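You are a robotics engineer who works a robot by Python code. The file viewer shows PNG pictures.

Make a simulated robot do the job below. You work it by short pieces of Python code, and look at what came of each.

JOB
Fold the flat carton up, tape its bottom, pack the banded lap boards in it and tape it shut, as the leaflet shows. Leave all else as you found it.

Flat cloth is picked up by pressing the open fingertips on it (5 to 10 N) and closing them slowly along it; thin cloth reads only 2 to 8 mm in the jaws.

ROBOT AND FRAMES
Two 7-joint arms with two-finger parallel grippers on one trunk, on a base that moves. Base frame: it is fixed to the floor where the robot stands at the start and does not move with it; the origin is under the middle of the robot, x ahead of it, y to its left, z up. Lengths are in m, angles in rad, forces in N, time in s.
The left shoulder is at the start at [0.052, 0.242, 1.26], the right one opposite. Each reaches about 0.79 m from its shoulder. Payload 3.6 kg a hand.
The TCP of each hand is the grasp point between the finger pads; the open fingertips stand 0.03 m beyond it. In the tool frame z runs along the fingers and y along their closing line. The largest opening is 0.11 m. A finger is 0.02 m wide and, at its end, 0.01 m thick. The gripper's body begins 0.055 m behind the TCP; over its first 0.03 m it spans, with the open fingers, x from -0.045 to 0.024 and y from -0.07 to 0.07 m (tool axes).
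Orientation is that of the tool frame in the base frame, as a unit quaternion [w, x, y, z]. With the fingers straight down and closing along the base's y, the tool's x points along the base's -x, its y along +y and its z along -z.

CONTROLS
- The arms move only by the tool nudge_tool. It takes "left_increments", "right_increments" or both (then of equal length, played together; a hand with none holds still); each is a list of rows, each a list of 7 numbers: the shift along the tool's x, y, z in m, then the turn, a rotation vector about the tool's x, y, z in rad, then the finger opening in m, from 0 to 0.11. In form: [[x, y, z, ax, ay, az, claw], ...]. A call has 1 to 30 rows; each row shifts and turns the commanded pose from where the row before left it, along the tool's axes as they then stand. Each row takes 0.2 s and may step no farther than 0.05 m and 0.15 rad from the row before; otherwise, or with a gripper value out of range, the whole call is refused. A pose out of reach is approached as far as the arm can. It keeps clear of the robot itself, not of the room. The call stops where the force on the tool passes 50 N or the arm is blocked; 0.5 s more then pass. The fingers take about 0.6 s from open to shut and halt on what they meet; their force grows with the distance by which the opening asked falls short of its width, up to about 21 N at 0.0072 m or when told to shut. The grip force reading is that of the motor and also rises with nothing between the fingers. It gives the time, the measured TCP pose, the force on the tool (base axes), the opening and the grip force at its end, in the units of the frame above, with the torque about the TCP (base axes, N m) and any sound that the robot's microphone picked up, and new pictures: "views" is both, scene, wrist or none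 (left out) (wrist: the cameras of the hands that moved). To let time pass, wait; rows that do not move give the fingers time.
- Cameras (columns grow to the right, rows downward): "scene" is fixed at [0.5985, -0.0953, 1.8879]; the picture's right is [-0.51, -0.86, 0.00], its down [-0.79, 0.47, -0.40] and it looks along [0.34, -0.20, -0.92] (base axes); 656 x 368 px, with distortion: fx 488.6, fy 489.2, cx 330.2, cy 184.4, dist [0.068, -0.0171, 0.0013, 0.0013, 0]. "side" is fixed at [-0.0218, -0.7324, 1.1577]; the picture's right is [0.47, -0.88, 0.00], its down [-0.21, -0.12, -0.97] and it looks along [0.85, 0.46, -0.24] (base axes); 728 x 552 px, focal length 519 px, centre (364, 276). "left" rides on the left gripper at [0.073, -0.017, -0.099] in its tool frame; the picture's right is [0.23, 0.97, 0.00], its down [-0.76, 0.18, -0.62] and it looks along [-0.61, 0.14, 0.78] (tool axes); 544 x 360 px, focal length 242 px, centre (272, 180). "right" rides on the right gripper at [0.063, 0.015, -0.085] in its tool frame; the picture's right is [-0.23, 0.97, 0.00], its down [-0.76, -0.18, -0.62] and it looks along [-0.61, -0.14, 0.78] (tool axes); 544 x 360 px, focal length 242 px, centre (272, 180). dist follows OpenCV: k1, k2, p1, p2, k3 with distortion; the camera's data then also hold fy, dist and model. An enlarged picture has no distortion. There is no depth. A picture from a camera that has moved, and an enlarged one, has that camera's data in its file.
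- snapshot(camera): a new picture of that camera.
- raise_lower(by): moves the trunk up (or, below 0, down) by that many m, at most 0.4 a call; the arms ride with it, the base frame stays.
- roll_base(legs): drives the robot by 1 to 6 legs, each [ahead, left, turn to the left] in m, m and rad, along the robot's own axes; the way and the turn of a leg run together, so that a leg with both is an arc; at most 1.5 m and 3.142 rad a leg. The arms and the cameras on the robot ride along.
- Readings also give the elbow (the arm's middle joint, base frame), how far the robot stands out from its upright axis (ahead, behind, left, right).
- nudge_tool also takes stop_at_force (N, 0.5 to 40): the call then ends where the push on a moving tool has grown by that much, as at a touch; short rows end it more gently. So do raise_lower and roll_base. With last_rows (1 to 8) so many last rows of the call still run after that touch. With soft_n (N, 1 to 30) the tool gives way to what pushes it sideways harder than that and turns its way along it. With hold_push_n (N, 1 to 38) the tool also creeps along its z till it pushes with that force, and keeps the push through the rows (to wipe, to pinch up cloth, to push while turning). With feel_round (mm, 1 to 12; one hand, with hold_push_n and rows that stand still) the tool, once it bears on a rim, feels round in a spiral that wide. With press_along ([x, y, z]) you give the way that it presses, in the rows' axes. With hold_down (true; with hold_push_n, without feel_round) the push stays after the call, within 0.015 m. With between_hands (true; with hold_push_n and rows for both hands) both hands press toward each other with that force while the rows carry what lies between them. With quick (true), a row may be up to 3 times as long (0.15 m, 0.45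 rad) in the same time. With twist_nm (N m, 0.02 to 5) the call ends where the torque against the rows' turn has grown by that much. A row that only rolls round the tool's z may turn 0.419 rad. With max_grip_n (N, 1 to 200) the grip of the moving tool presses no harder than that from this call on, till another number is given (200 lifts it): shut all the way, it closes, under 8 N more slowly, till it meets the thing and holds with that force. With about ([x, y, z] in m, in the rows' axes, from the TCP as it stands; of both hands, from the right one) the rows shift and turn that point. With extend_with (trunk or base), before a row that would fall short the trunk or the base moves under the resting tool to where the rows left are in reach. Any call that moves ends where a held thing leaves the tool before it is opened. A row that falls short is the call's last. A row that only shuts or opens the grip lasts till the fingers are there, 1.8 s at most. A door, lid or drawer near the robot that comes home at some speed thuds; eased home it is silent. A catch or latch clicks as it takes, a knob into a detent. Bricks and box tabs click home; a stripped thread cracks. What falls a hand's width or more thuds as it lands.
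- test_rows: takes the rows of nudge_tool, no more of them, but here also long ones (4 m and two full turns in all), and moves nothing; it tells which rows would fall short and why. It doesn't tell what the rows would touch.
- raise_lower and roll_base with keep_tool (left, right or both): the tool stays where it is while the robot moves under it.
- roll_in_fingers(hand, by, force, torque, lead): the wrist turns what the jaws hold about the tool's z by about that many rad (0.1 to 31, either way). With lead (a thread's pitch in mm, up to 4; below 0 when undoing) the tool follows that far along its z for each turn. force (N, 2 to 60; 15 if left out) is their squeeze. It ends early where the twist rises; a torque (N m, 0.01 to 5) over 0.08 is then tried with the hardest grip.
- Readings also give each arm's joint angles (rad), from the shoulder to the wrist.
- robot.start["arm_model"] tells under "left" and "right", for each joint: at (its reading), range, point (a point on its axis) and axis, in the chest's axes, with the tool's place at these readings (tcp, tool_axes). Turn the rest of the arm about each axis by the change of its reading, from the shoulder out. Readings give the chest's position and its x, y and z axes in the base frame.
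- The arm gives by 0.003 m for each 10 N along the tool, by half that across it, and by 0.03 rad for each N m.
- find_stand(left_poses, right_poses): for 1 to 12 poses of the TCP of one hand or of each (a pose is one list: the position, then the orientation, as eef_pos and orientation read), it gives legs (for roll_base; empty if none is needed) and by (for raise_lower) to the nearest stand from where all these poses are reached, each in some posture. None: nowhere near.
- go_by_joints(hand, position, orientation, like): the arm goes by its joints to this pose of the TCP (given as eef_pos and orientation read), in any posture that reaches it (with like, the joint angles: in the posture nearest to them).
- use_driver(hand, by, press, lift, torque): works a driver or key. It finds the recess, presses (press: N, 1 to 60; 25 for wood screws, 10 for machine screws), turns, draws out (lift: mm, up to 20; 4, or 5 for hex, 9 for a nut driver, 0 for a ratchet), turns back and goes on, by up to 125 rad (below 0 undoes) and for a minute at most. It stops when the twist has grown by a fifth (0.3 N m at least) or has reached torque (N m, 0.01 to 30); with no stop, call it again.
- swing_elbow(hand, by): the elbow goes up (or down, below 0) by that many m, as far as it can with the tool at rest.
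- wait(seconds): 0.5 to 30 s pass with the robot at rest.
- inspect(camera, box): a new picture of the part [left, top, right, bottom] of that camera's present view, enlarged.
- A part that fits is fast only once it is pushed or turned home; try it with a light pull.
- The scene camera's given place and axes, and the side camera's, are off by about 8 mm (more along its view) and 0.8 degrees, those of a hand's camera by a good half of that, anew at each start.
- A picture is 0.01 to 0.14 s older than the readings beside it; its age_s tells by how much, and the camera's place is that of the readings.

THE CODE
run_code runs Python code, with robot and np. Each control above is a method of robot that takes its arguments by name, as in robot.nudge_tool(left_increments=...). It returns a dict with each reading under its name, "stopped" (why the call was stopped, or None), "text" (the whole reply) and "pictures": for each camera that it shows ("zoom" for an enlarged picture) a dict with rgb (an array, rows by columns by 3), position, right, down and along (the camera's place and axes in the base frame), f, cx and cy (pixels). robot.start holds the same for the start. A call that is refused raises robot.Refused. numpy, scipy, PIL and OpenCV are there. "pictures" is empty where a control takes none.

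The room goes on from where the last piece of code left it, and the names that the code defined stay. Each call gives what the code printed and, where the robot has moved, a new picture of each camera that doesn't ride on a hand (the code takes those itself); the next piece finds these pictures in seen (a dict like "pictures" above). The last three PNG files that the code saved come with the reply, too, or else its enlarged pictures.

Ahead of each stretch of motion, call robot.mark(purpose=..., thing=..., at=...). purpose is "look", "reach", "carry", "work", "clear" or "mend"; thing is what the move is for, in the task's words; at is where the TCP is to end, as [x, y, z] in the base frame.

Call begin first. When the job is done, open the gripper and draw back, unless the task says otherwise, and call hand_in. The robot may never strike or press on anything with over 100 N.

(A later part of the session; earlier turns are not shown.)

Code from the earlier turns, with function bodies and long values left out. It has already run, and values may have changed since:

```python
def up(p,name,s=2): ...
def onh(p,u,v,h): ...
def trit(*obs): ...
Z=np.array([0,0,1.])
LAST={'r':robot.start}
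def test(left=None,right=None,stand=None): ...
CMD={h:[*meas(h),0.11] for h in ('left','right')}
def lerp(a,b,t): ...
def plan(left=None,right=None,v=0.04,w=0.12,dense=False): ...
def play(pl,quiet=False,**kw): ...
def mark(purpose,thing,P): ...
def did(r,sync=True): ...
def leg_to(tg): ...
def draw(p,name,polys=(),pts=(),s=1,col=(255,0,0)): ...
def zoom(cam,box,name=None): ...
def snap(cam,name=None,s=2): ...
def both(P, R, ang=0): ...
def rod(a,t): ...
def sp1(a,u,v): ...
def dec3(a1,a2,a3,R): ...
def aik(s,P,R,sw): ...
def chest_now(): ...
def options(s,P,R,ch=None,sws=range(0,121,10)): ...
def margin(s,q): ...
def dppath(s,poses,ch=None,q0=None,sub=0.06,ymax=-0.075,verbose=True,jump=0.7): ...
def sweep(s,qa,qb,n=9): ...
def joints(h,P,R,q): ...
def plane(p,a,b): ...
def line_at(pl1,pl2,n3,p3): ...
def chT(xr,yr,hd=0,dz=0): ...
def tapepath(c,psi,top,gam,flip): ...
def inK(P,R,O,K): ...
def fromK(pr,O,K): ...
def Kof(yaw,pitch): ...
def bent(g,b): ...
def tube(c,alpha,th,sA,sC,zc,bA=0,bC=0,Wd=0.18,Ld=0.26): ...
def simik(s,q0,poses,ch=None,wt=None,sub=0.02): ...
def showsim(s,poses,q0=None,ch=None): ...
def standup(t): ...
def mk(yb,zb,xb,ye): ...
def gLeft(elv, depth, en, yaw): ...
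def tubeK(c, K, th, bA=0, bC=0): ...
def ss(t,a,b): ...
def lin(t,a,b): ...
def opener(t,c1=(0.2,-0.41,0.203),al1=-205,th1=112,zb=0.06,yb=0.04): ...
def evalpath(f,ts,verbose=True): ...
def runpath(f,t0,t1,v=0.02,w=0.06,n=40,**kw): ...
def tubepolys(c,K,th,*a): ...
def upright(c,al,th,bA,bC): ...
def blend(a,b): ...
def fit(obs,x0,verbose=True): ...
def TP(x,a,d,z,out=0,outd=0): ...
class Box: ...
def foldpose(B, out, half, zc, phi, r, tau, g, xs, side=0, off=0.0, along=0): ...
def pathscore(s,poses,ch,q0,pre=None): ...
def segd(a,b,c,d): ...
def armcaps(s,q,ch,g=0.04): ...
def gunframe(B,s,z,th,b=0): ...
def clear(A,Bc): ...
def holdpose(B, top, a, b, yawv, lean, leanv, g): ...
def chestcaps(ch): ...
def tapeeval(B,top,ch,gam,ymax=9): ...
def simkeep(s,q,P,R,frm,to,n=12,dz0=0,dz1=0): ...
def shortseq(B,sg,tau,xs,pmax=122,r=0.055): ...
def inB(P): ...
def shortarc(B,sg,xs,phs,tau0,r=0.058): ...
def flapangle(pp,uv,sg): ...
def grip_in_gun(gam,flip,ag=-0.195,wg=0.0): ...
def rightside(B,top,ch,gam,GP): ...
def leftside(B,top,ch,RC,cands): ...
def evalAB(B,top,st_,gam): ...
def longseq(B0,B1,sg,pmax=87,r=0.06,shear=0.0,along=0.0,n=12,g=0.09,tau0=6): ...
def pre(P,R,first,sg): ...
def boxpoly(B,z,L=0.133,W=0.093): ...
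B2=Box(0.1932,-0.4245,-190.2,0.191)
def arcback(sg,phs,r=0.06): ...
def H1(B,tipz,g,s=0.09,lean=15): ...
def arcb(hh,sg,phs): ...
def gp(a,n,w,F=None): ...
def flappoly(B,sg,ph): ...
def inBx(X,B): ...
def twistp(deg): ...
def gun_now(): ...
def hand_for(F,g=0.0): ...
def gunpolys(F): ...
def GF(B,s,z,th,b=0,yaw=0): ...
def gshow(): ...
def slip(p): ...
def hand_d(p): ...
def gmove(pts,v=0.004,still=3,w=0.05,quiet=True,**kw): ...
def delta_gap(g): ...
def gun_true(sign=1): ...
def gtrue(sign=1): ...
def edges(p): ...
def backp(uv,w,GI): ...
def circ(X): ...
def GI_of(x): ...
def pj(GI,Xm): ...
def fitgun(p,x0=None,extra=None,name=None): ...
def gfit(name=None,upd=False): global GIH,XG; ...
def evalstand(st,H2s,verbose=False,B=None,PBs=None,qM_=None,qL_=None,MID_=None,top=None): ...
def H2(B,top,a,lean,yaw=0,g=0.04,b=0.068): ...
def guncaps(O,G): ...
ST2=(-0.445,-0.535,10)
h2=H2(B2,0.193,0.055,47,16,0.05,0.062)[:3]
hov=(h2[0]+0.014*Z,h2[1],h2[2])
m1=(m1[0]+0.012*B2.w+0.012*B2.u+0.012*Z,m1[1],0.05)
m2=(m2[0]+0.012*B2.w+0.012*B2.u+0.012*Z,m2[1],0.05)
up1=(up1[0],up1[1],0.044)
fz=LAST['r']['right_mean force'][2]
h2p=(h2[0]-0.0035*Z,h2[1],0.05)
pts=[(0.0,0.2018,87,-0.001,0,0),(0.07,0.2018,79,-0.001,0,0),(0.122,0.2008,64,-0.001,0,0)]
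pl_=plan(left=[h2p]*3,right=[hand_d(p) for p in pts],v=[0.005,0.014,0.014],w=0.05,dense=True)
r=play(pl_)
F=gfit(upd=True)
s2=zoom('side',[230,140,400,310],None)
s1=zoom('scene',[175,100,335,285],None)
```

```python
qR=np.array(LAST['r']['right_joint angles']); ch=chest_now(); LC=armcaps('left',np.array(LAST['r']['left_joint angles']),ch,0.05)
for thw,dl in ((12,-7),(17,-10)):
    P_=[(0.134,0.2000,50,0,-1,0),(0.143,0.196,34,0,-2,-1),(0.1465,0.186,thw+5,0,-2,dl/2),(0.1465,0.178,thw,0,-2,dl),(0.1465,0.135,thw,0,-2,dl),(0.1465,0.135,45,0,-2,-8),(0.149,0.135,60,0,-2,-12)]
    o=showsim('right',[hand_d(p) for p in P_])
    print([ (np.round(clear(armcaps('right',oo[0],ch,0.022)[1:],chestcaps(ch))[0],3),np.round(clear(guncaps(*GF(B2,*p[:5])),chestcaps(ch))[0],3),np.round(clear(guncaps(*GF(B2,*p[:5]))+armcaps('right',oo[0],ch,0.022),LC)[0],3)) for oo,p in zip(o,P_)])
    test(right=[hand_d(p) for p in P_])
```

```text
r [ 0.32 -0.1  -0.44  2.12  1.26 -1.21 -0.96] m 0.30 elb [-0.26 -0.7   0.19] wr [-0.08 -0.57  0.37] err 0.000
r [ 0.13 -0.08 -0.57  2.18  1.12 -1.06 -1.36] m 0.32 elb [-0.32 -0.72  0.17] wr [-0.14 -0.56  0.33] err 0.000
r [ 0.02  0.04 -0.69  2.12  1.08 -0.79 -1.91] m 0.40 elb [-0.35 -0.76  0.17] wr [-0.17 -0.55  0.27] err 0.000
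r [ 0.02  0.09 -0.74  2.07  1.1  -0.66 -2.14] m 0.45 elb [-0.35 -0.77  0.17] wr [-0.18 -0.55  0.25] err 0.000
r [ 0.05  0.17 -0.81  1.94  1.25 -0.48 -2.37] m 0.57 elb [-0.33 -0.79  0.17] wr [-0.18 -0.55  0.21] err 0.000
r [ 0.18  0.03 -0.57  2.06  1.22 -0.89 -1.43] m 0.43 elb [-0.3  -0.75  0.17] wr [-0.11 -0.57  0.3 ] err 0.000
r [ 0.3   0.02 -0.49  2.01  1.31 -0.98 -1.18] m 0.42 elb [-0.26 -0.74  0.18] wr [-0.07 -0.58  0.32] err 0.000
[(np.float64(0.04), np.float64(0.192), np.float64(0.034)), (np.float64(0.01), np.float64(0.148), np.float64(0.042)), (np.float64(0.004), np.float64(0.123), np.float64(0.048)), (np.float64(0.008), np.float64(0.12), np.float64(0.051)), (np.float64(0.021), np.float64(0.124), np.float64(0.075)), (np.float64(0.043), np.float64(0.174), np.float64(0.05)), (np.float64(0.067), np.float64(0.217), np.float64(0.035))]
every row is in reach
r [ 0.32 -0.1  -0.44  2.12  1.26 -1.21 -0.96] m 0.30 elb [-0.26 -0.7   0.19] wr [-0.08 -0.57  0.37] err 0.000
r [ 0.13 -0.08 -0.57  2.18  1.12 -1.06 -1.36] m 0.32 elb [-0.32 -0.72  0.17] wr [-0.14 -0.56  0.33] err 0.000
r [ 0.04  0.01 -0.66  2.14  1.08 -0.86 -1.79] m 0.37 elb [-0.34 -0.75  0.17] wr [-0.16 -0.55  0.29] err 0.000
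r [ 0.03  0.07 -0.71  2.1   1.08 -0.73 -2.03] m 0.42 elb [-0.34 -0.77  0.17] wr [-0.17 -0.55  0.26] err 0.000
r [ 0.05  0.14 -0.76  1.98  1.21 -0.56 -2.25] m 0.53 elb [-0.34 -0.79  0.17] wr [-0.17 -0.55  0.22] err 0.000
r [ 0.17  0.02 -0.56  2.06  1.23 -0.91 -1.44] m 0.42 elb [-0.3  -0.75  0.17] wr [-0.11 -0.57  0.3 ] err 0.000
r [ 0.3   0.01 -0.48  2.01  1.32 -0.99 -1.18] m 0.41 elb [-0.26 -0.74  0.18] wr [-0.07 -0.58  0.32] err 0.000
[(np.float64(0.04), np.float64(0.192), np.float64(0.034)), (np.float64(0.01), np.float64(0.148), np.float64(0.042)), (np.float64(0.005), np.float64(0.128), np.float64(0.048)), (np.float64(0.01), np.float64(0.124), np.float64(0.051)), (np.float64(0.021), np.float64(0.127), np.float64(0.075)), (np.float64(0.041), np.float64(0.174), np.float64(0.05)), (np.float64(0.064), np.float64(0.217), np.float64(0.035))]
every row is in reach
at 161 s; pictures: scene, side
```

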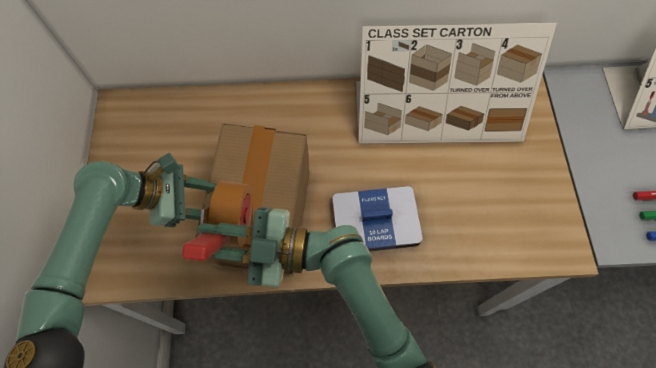

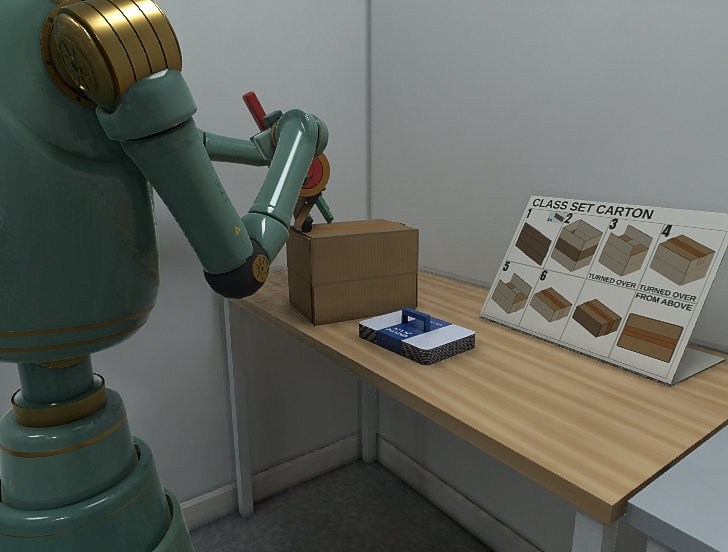

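```python
pts=[(0.134,0.2000,50,0,-1,0),(0.143,0.196,34,0,-2,-1),(0.147,0.187,19,0,-2,-3),(0.147,0.179,14,0,-2,-7)]
mark('work','tape over the near edge',hand_d(pts[-1])[0])
r=gmove(pts,v=0.016,w=0.08,still=2); F=gfit(upd=True)
s2=zoom('side',[230,160,400,330],None); draw(s2,'a.png',gunpolys(F)[:2]+gunpolys(F)[-1:],s=1.5); s1=zoom('scene',[160,120,340,320],None); up(s1,'b.png',2); pl=snap('left','c.png')
```

```text
t 164.3 None
roller [ 0.1422 -0.0015  0.204 ] th 7.1 F(u,w,z) [ 2.69  0.47 -2.27] mean Tw 0.08 Tu 0.04 gap 0.0218 
  left F(u,w,z) [ 0.2 -0.1 10.3] qR [ 0.07  0.14 -0.79  2.09  1.03 -0.63 -2.  ]
delta -0.1 slip x 11.3 z -0.3 roty 0.18  cost 92
  seen roller [ 0.1427 -0.0007  0.2037] th 7.1
at 164 s; pictures: scene, side, a.png, b.png, c.png
```

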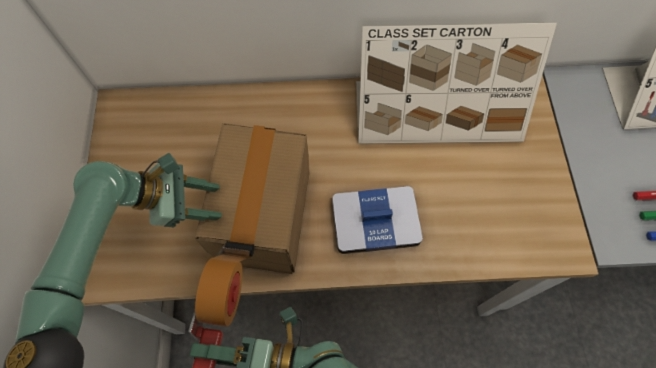

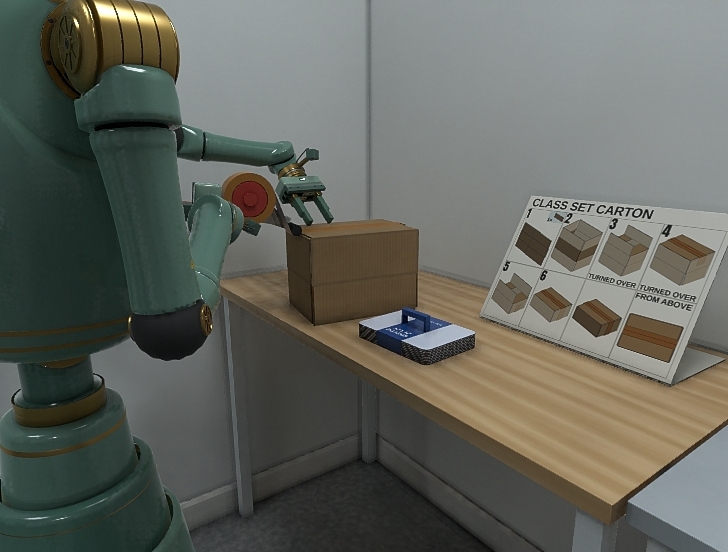

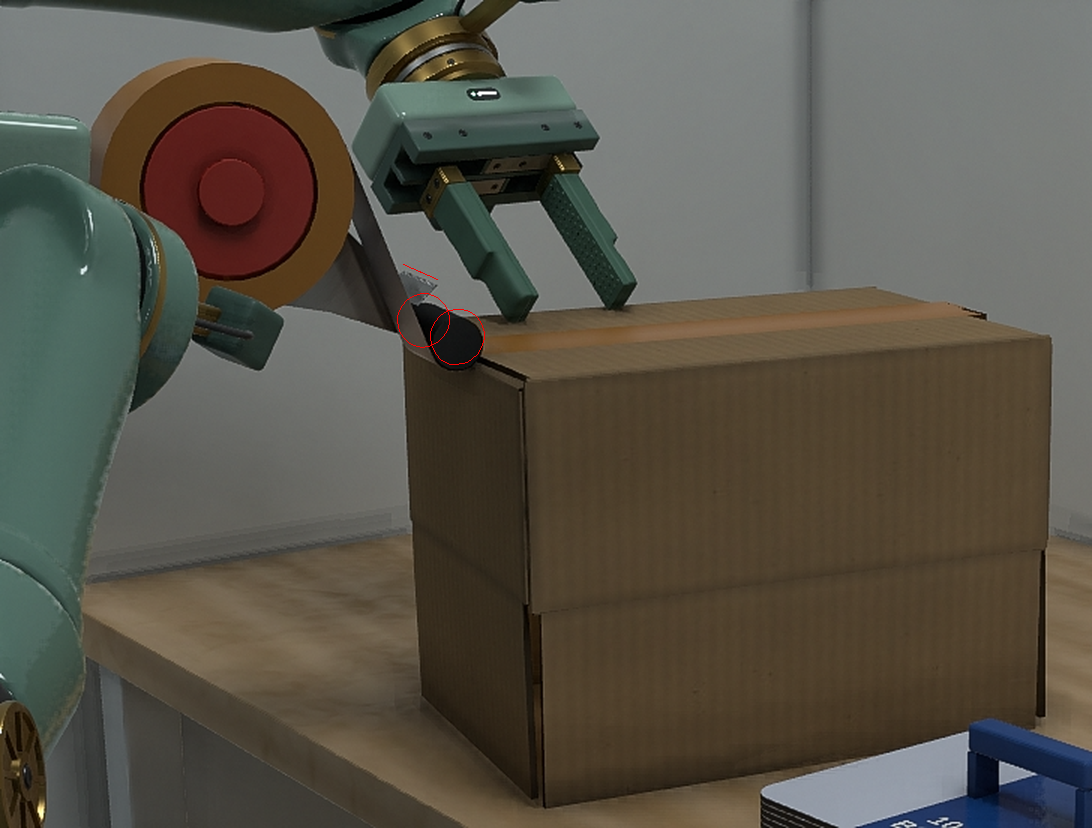

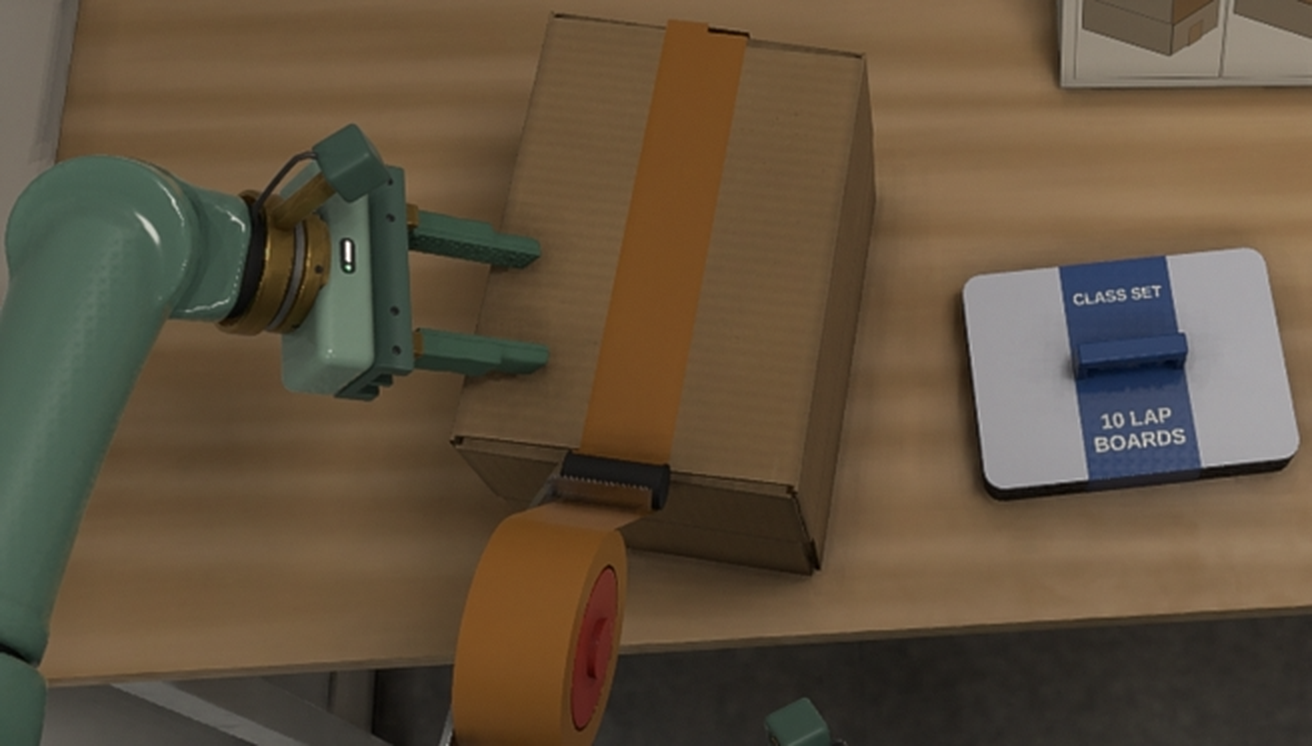

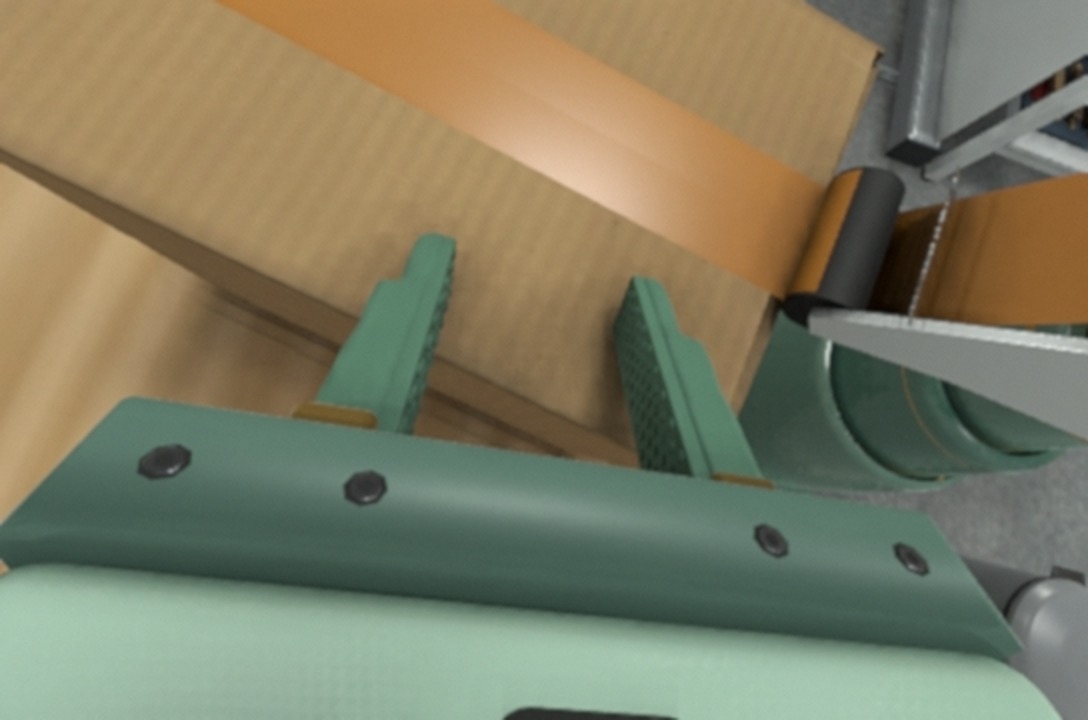

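```python
pts=[(0.1415,0.198,8,0,-2,0),(0.1432,0.190,8,0,-2,0),(0.1405,0.183,8,0,-2,0),(0.140,0.178,8,0,-2,0)]
mark('work','tape down the near end wall',hand_d(pts[-1])[0])
r=gmove(pts,v=0.004,w=0.08,still=2); F=gfit(upd=True)
s2=zoom('side',[250,190,370,310],None); draw(s2,'a.png',gunpolys(F)[:2]+gunpolys(F)[-1:],s=1.5); s1=zoom('scene',[185,205,305,295],None); up(s1,'b.png',2)
```

```text
t 166.0 None
roller [ 0.1396 -0.0006  0.1778] th 8.1 F(u,w,z) [ 0.08  0.07 -4.44] mean Tw 0.33 Tu 0.04 gap 0.0223 
  left F(u,w,z) [-0.5 -0.2 10.5] qR [ 0.08  0.17 -0.82  2.03  1.07 -0.53 -2.06]
heard: rip
delta -2.1 slip x 10.2 z -0.3 roty 0.15  cost 95
  seen roller [ 0.1428 -0.0004  0.1708] th 10.2
at 166 s; pictures: scene, side, a.png, b.png
```

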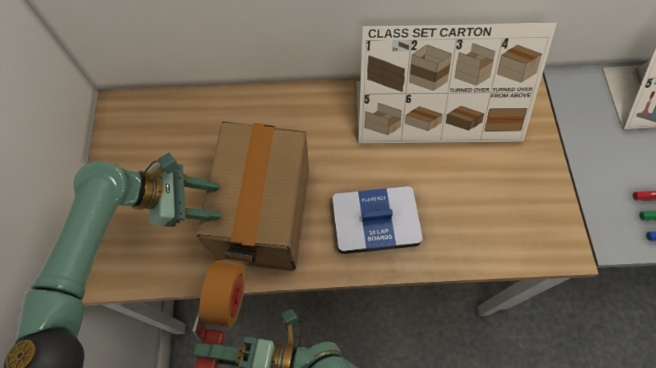

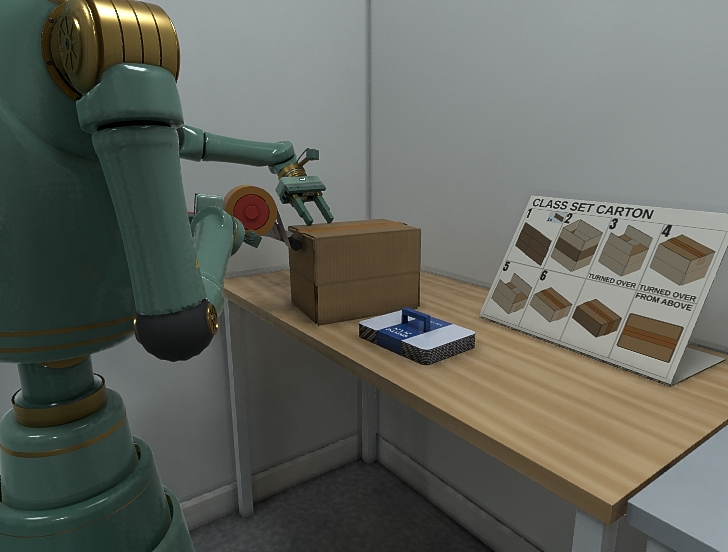

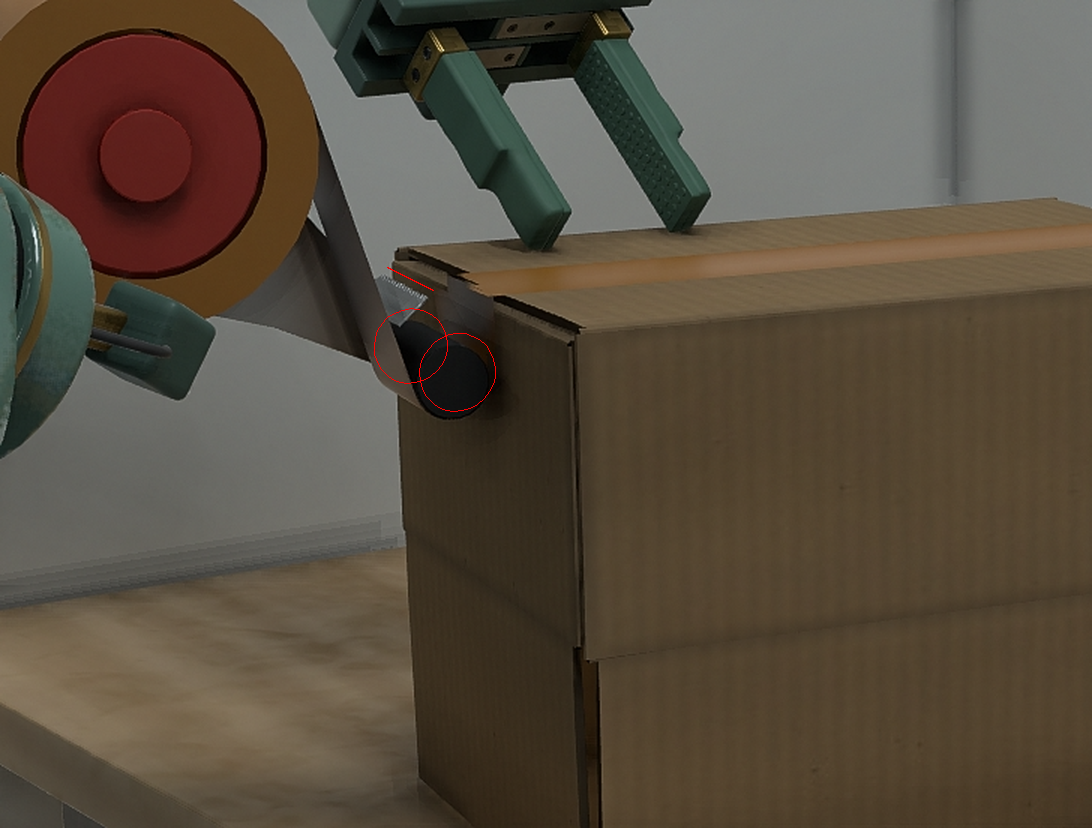

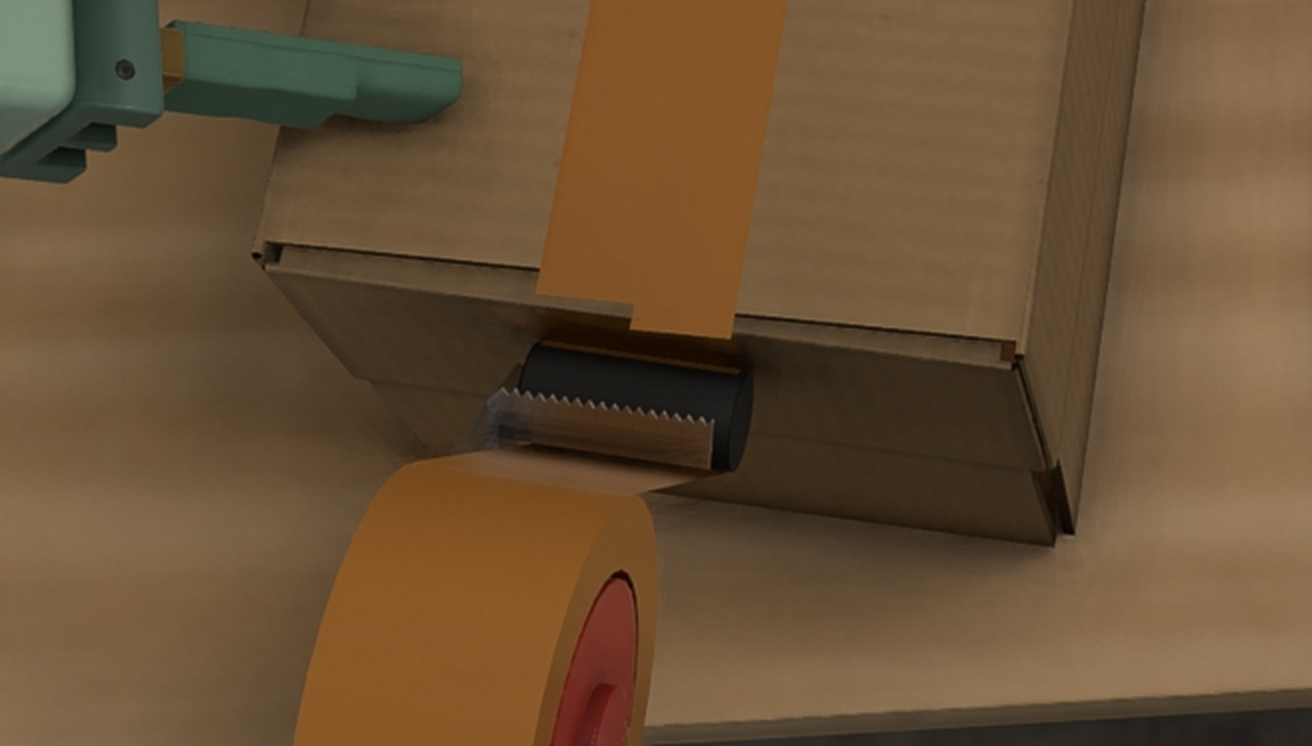

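```python
s3=zoom('scene',[175,100,335,285],None)
draw(s3,'a.png',[boxpoly(B2,0.194,0.1315,0.0915),[B2.P(-0.133,0,0.194),B2.P(0.133,0,0.194)]],s=2)
for nm,uv in [('wall top L',(266,266)),('wall top R',(1015,366)),('tape mid',(632,303))]: print(nm,inBx(onh(s1,uv[0]/2,uv[1]/2,0.189 if 'wall' in nm else 0.1945),B2))
print(trit((s1,1020/2,362/2),(s2,576/1.5,340/1.5)), inBx(trit((s1,1020/2,362/2),(s2,576/1.5,340/1.5))[0],B2))
```

```text
wall top L [0.1262 0.0886 0.189 ]
wall top R [ 0.1293 -0.0924  0.189 ]
tape mid [ 0.1263 -0.0009  0.1945]
(array([ 0.0501, -0.4938,  0.1905]), [0.0001, 0.0001]) [ 0.1285 -0.0936  0.1905]
at 166 s; pictures: a.png
```

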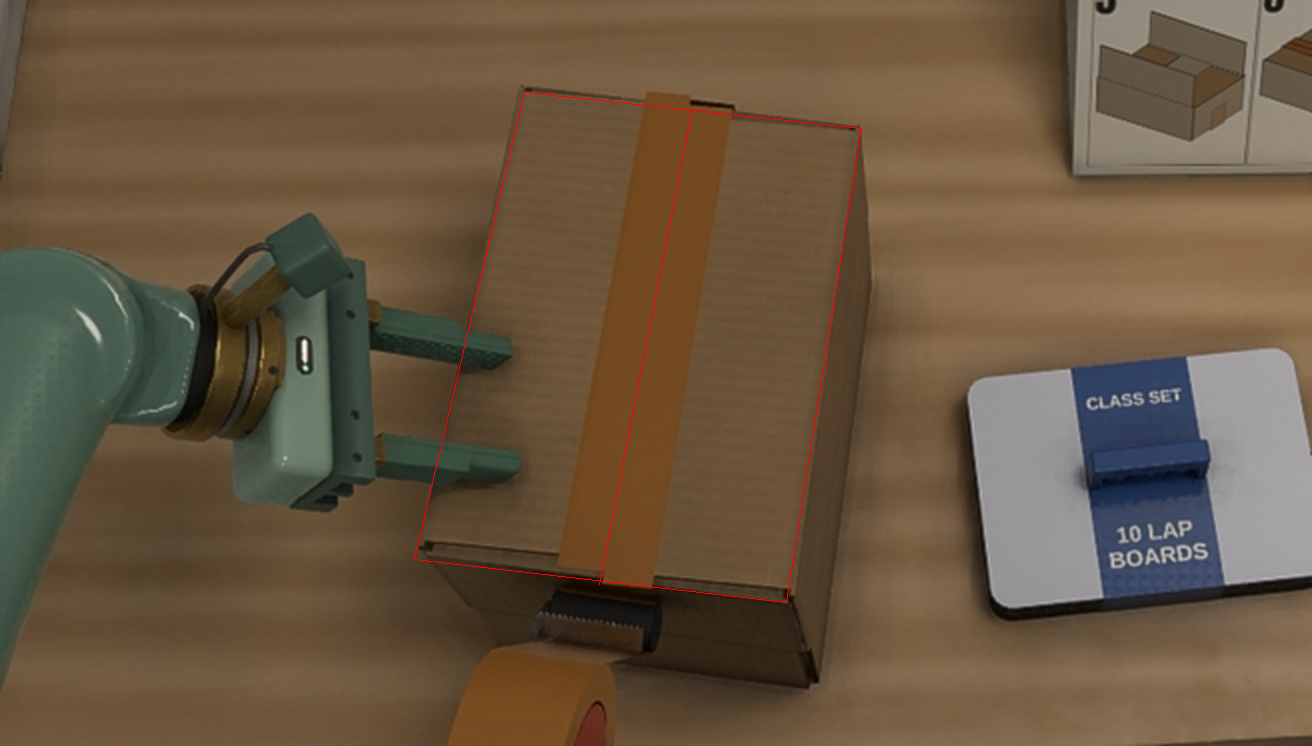

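```python
pts=[(0.1335,0.180,8,0,-1,0)]
mark('work','tape down the near end wall',hand_d(pts[-1])[0])
pl_=plan(left=[(CMD['left'][0]-0.0015*Z,None,None)],right=[hand_d(p) for p in pts],v=0.0017,dense=True)
for k_ in pl_: pl_[k_]+=[pl_[k_][-1]]*2
r=play(pl_); gshow(); F=gfit(upd=True)
s2=zoom('side',[250,190,370,310],None); draw(s2,'a.png',gunpolys(F)[:2]+gunpolys(F)[-1:],s=1.5)
```

```text
t 167.5 stopped None
L P [ 0.1478 -0.3317  0.2213] dcmd [ 0.  -0.2 -5.5] [ 0.3  0.2 -0.3] F [ 0.4 -0.3 11.3] T [-0.16 -0.02  0.  ] gap 0.0504 0.0
   q [ 1.35  0.28 -1.29  0.63  2.53 -1.54  2.1 ] elb [-0.15 -0.18  0.39]
R P [-0.1337 -0.3707  0.2358] dcmd [1.5 1.2 1. ] [-0.2 -0.2 -0.3] F [-3.5  0.8 -3.8] T [0.12 0.63 0.15] gap 0.0223 21.0
   q [ 0.11  0.19 -0.81  2.03  1.13 -0.54 -2.08] elb [-0.31 -0.8   0.17]
base [-0.4417 -0.5359 10.1372] out [0.683, 0.326, 0.371, 0.35] chest [-0.41  -0.53   0.482] ["left joints allow a turn about the tool's z of: [5.236, -1.047]", "right joints allow a turn about the tool's z of: [1.396, -4.363]", 'heard: rip']
roller [ 0.135  -0.0002  0.1782] th 8.2 F(u,w,z) [ 4.91  0.36 -4.13] mean Tw 0.64 Tu -0.01 gap 0.0223 
delta -2.2 slip x 10.3 z -0.3 roty 0.22  cost 96
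  seen roller [ 0.1372 -0.0003  0.1709] th 10.4
at 168 s; pictures: scene, side, a.png
```

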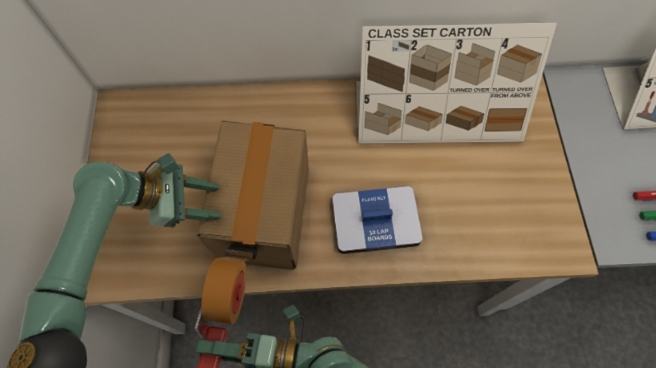

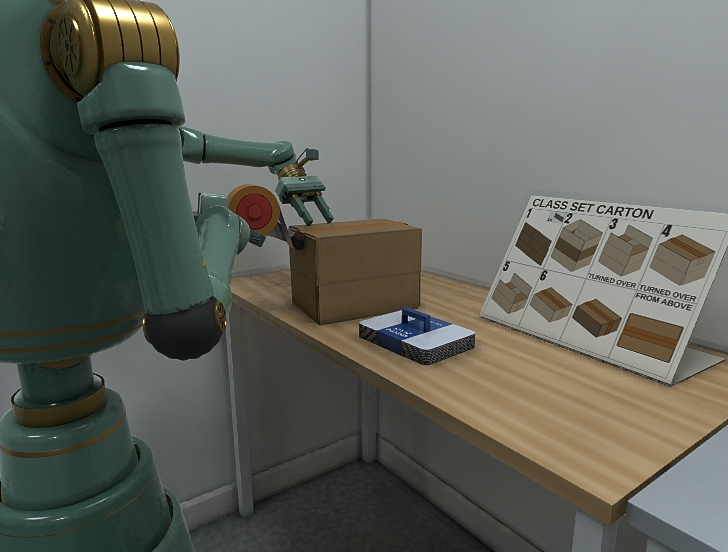

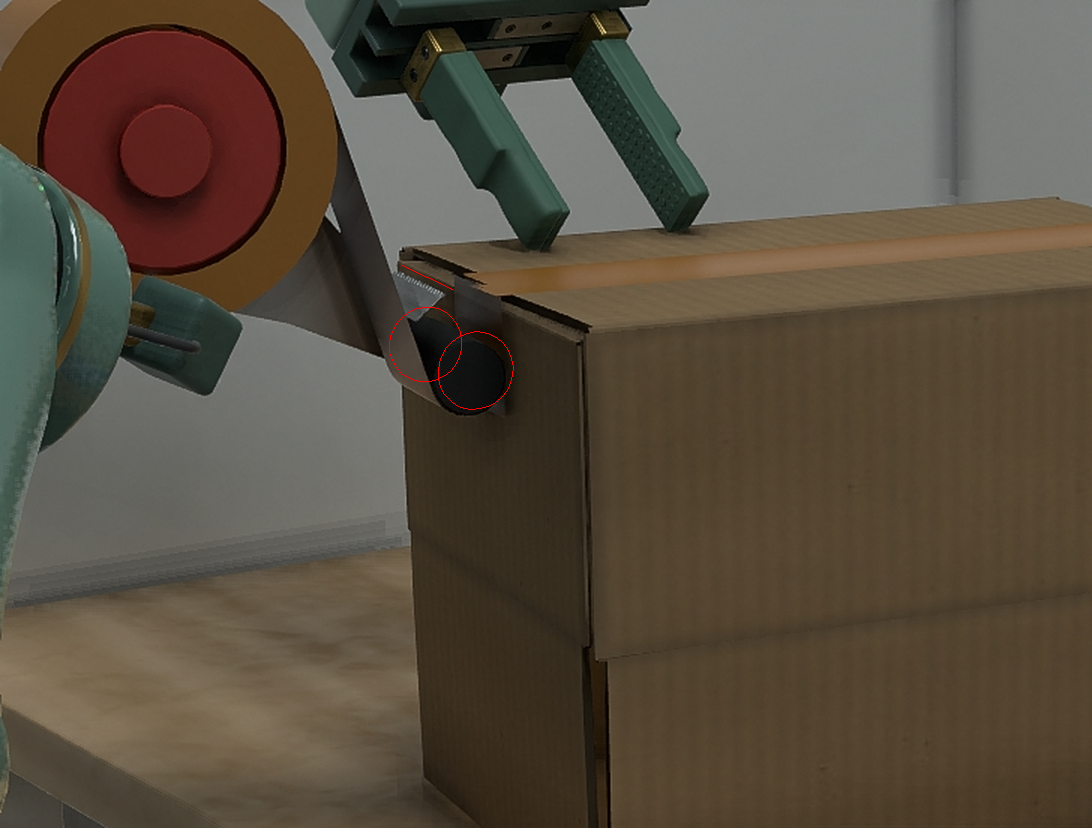

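```python
pts=[(0.1315,0.151,8,0,-0.5,0)]
mark('work','tape down the near end wall',hand_d(pts[-1])[0])
r=gmove(pts,v=0.006,w=0.08,still=2); F=gfit(upd=True)
s2=zoom('side',[250,190,370,310],None); draw(s2,'a.png',gunpolys(F)[:2]+gunpolys(F)[-1:],s=1.5); s1=zoom('scene',[185,205,305,295],None); up(s1,'b.png',2)
```

```text
t 169.0 None
roller [0.1346 0.0001 0.1503] th 8.4 F(u,w,z) [ 3.91  0.36 -3.84] mean Tw 0.57 Tu -0.00 gap 0.0223 
  left F(u,w,z) [-0.1 -0.2 11.7] qR [ 0.15  0.25 -0.87  1.94  1.25 -0.42 -2.24]
heard: rip
delta -2.1 slip x 10.3 z -0.3 roty 0.20  cost 94
  seen roller [0.1369 0.0001 0.143 ] th 10.5
at 169 s; pictures: scene, side, a.png, b.png
```

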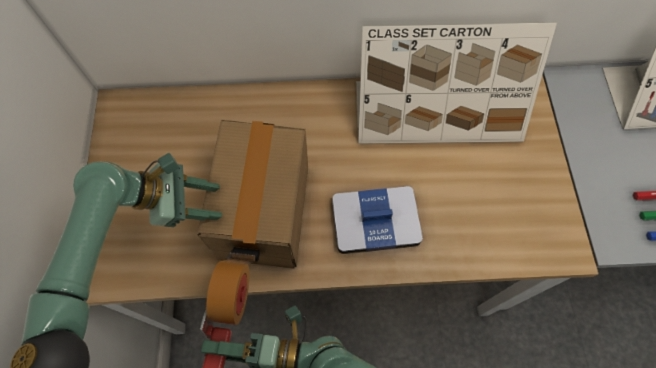

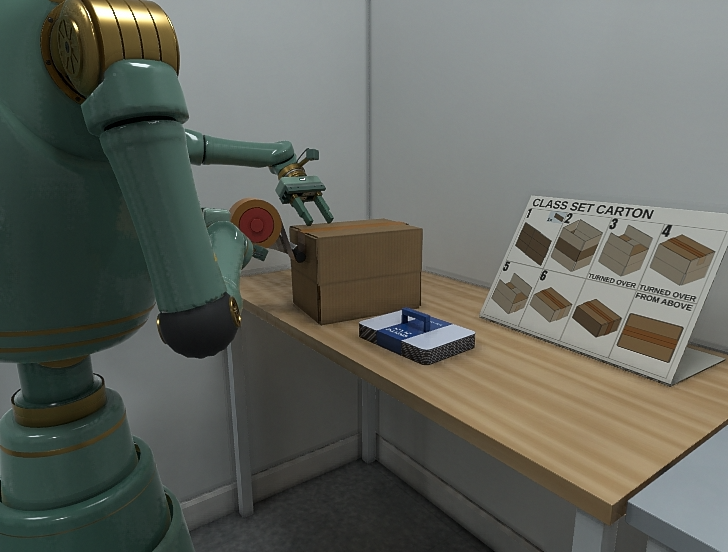

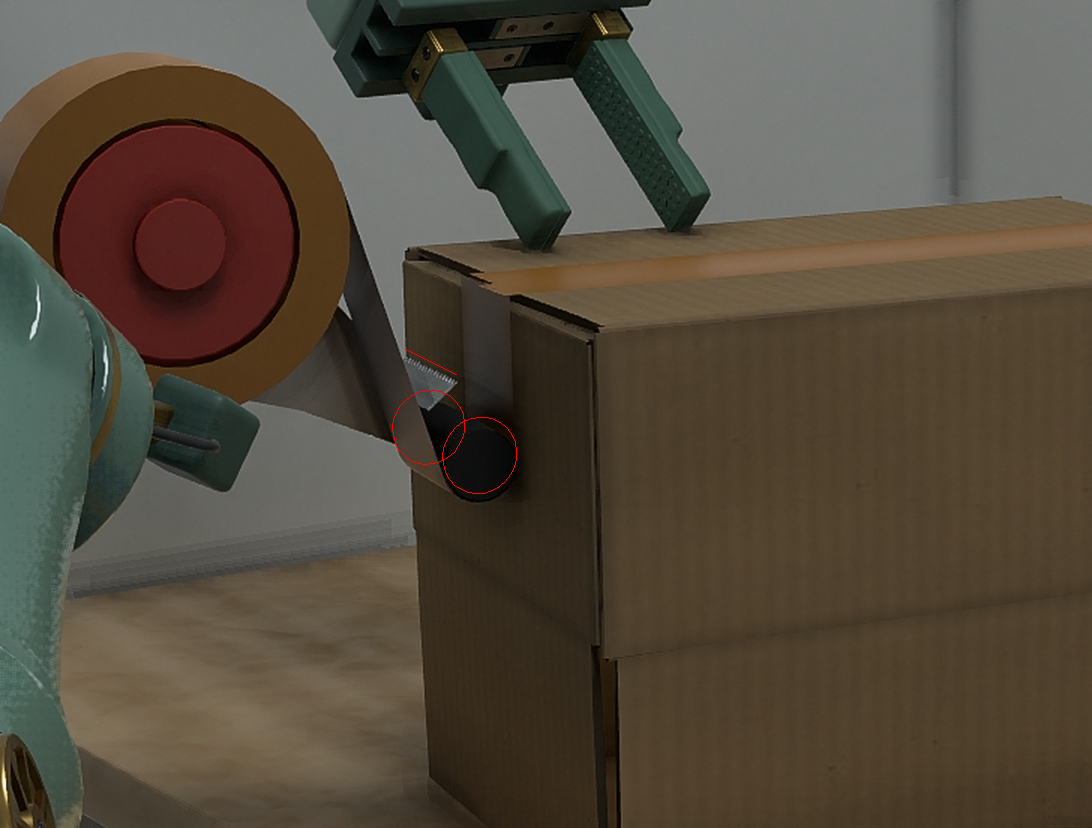

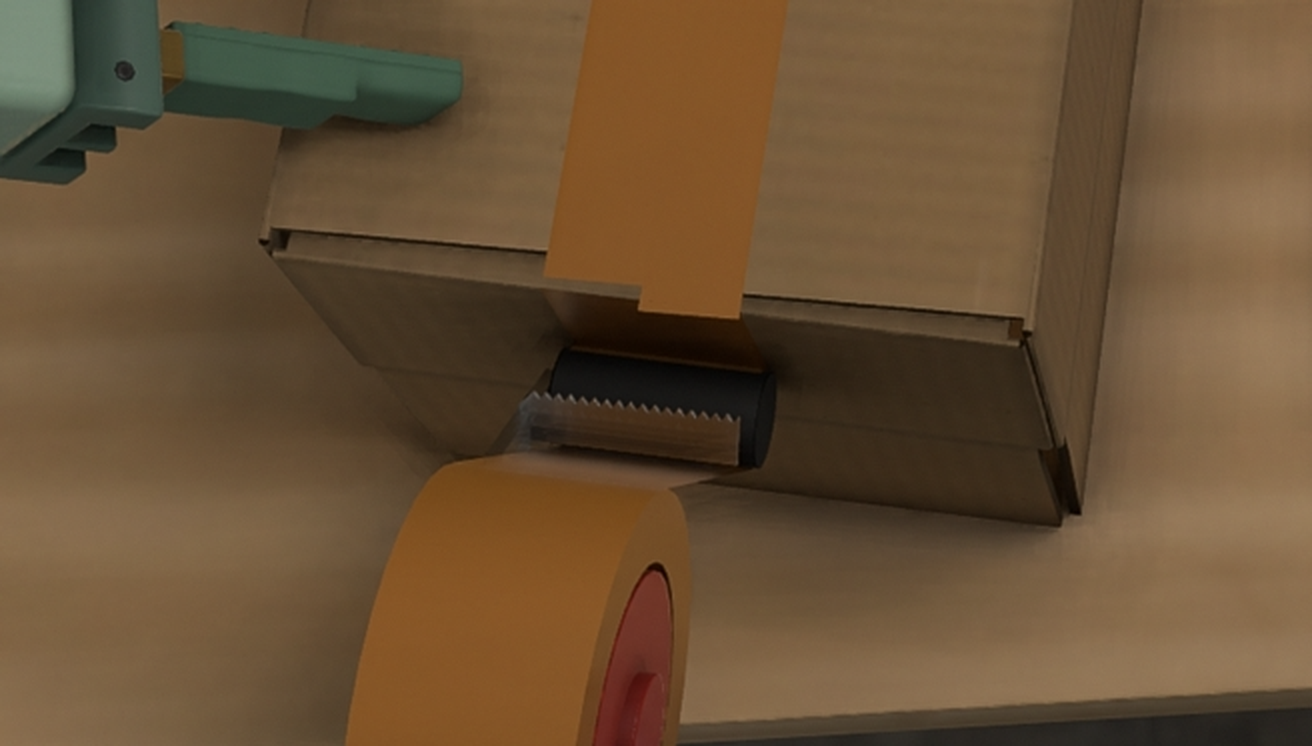

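```python
pts=[(0.1345,0.138,22,0,0,-2),(0.134,0.133,36,0,0,-2),(0.133,0.133,49,0,0,-2)]
mark('work','cut the tape on the near end wall',hand_d(pts[-1])[0])
r=gmove(pts,v=0.02,w=0.09,still=2); F=gfit(upd=True)
s2=zoom('side',[250,190,370,310],None); draw(s2,'a.png',gunpolys(F)[:2]+gunpolys(F)[-1:],s=1.5); pl=snap('left','c.png')
```

```text
t 171.2 None
roller [ 0.1275 -0.0005  0.1372] th 46.9 F(u,w,z) [ 1.55  0.06 -4.21] mean Tw 0.64 Tu -0.00 gap 0.023 
  left F(u,w,z) [-0.1  0.  12.8] qR [ 0.31  0.14 -0.61  2.01  1.31 -0.82 -1.23]
heard: snap
delta -2.7 slip x 10.4 z 0.0 roty 0.48  cost 86
  seen roller [ 0.1355 -0.0011  0.1318] th 49.6
at 171 s; pictures: scene, side, a.png, c.png
```

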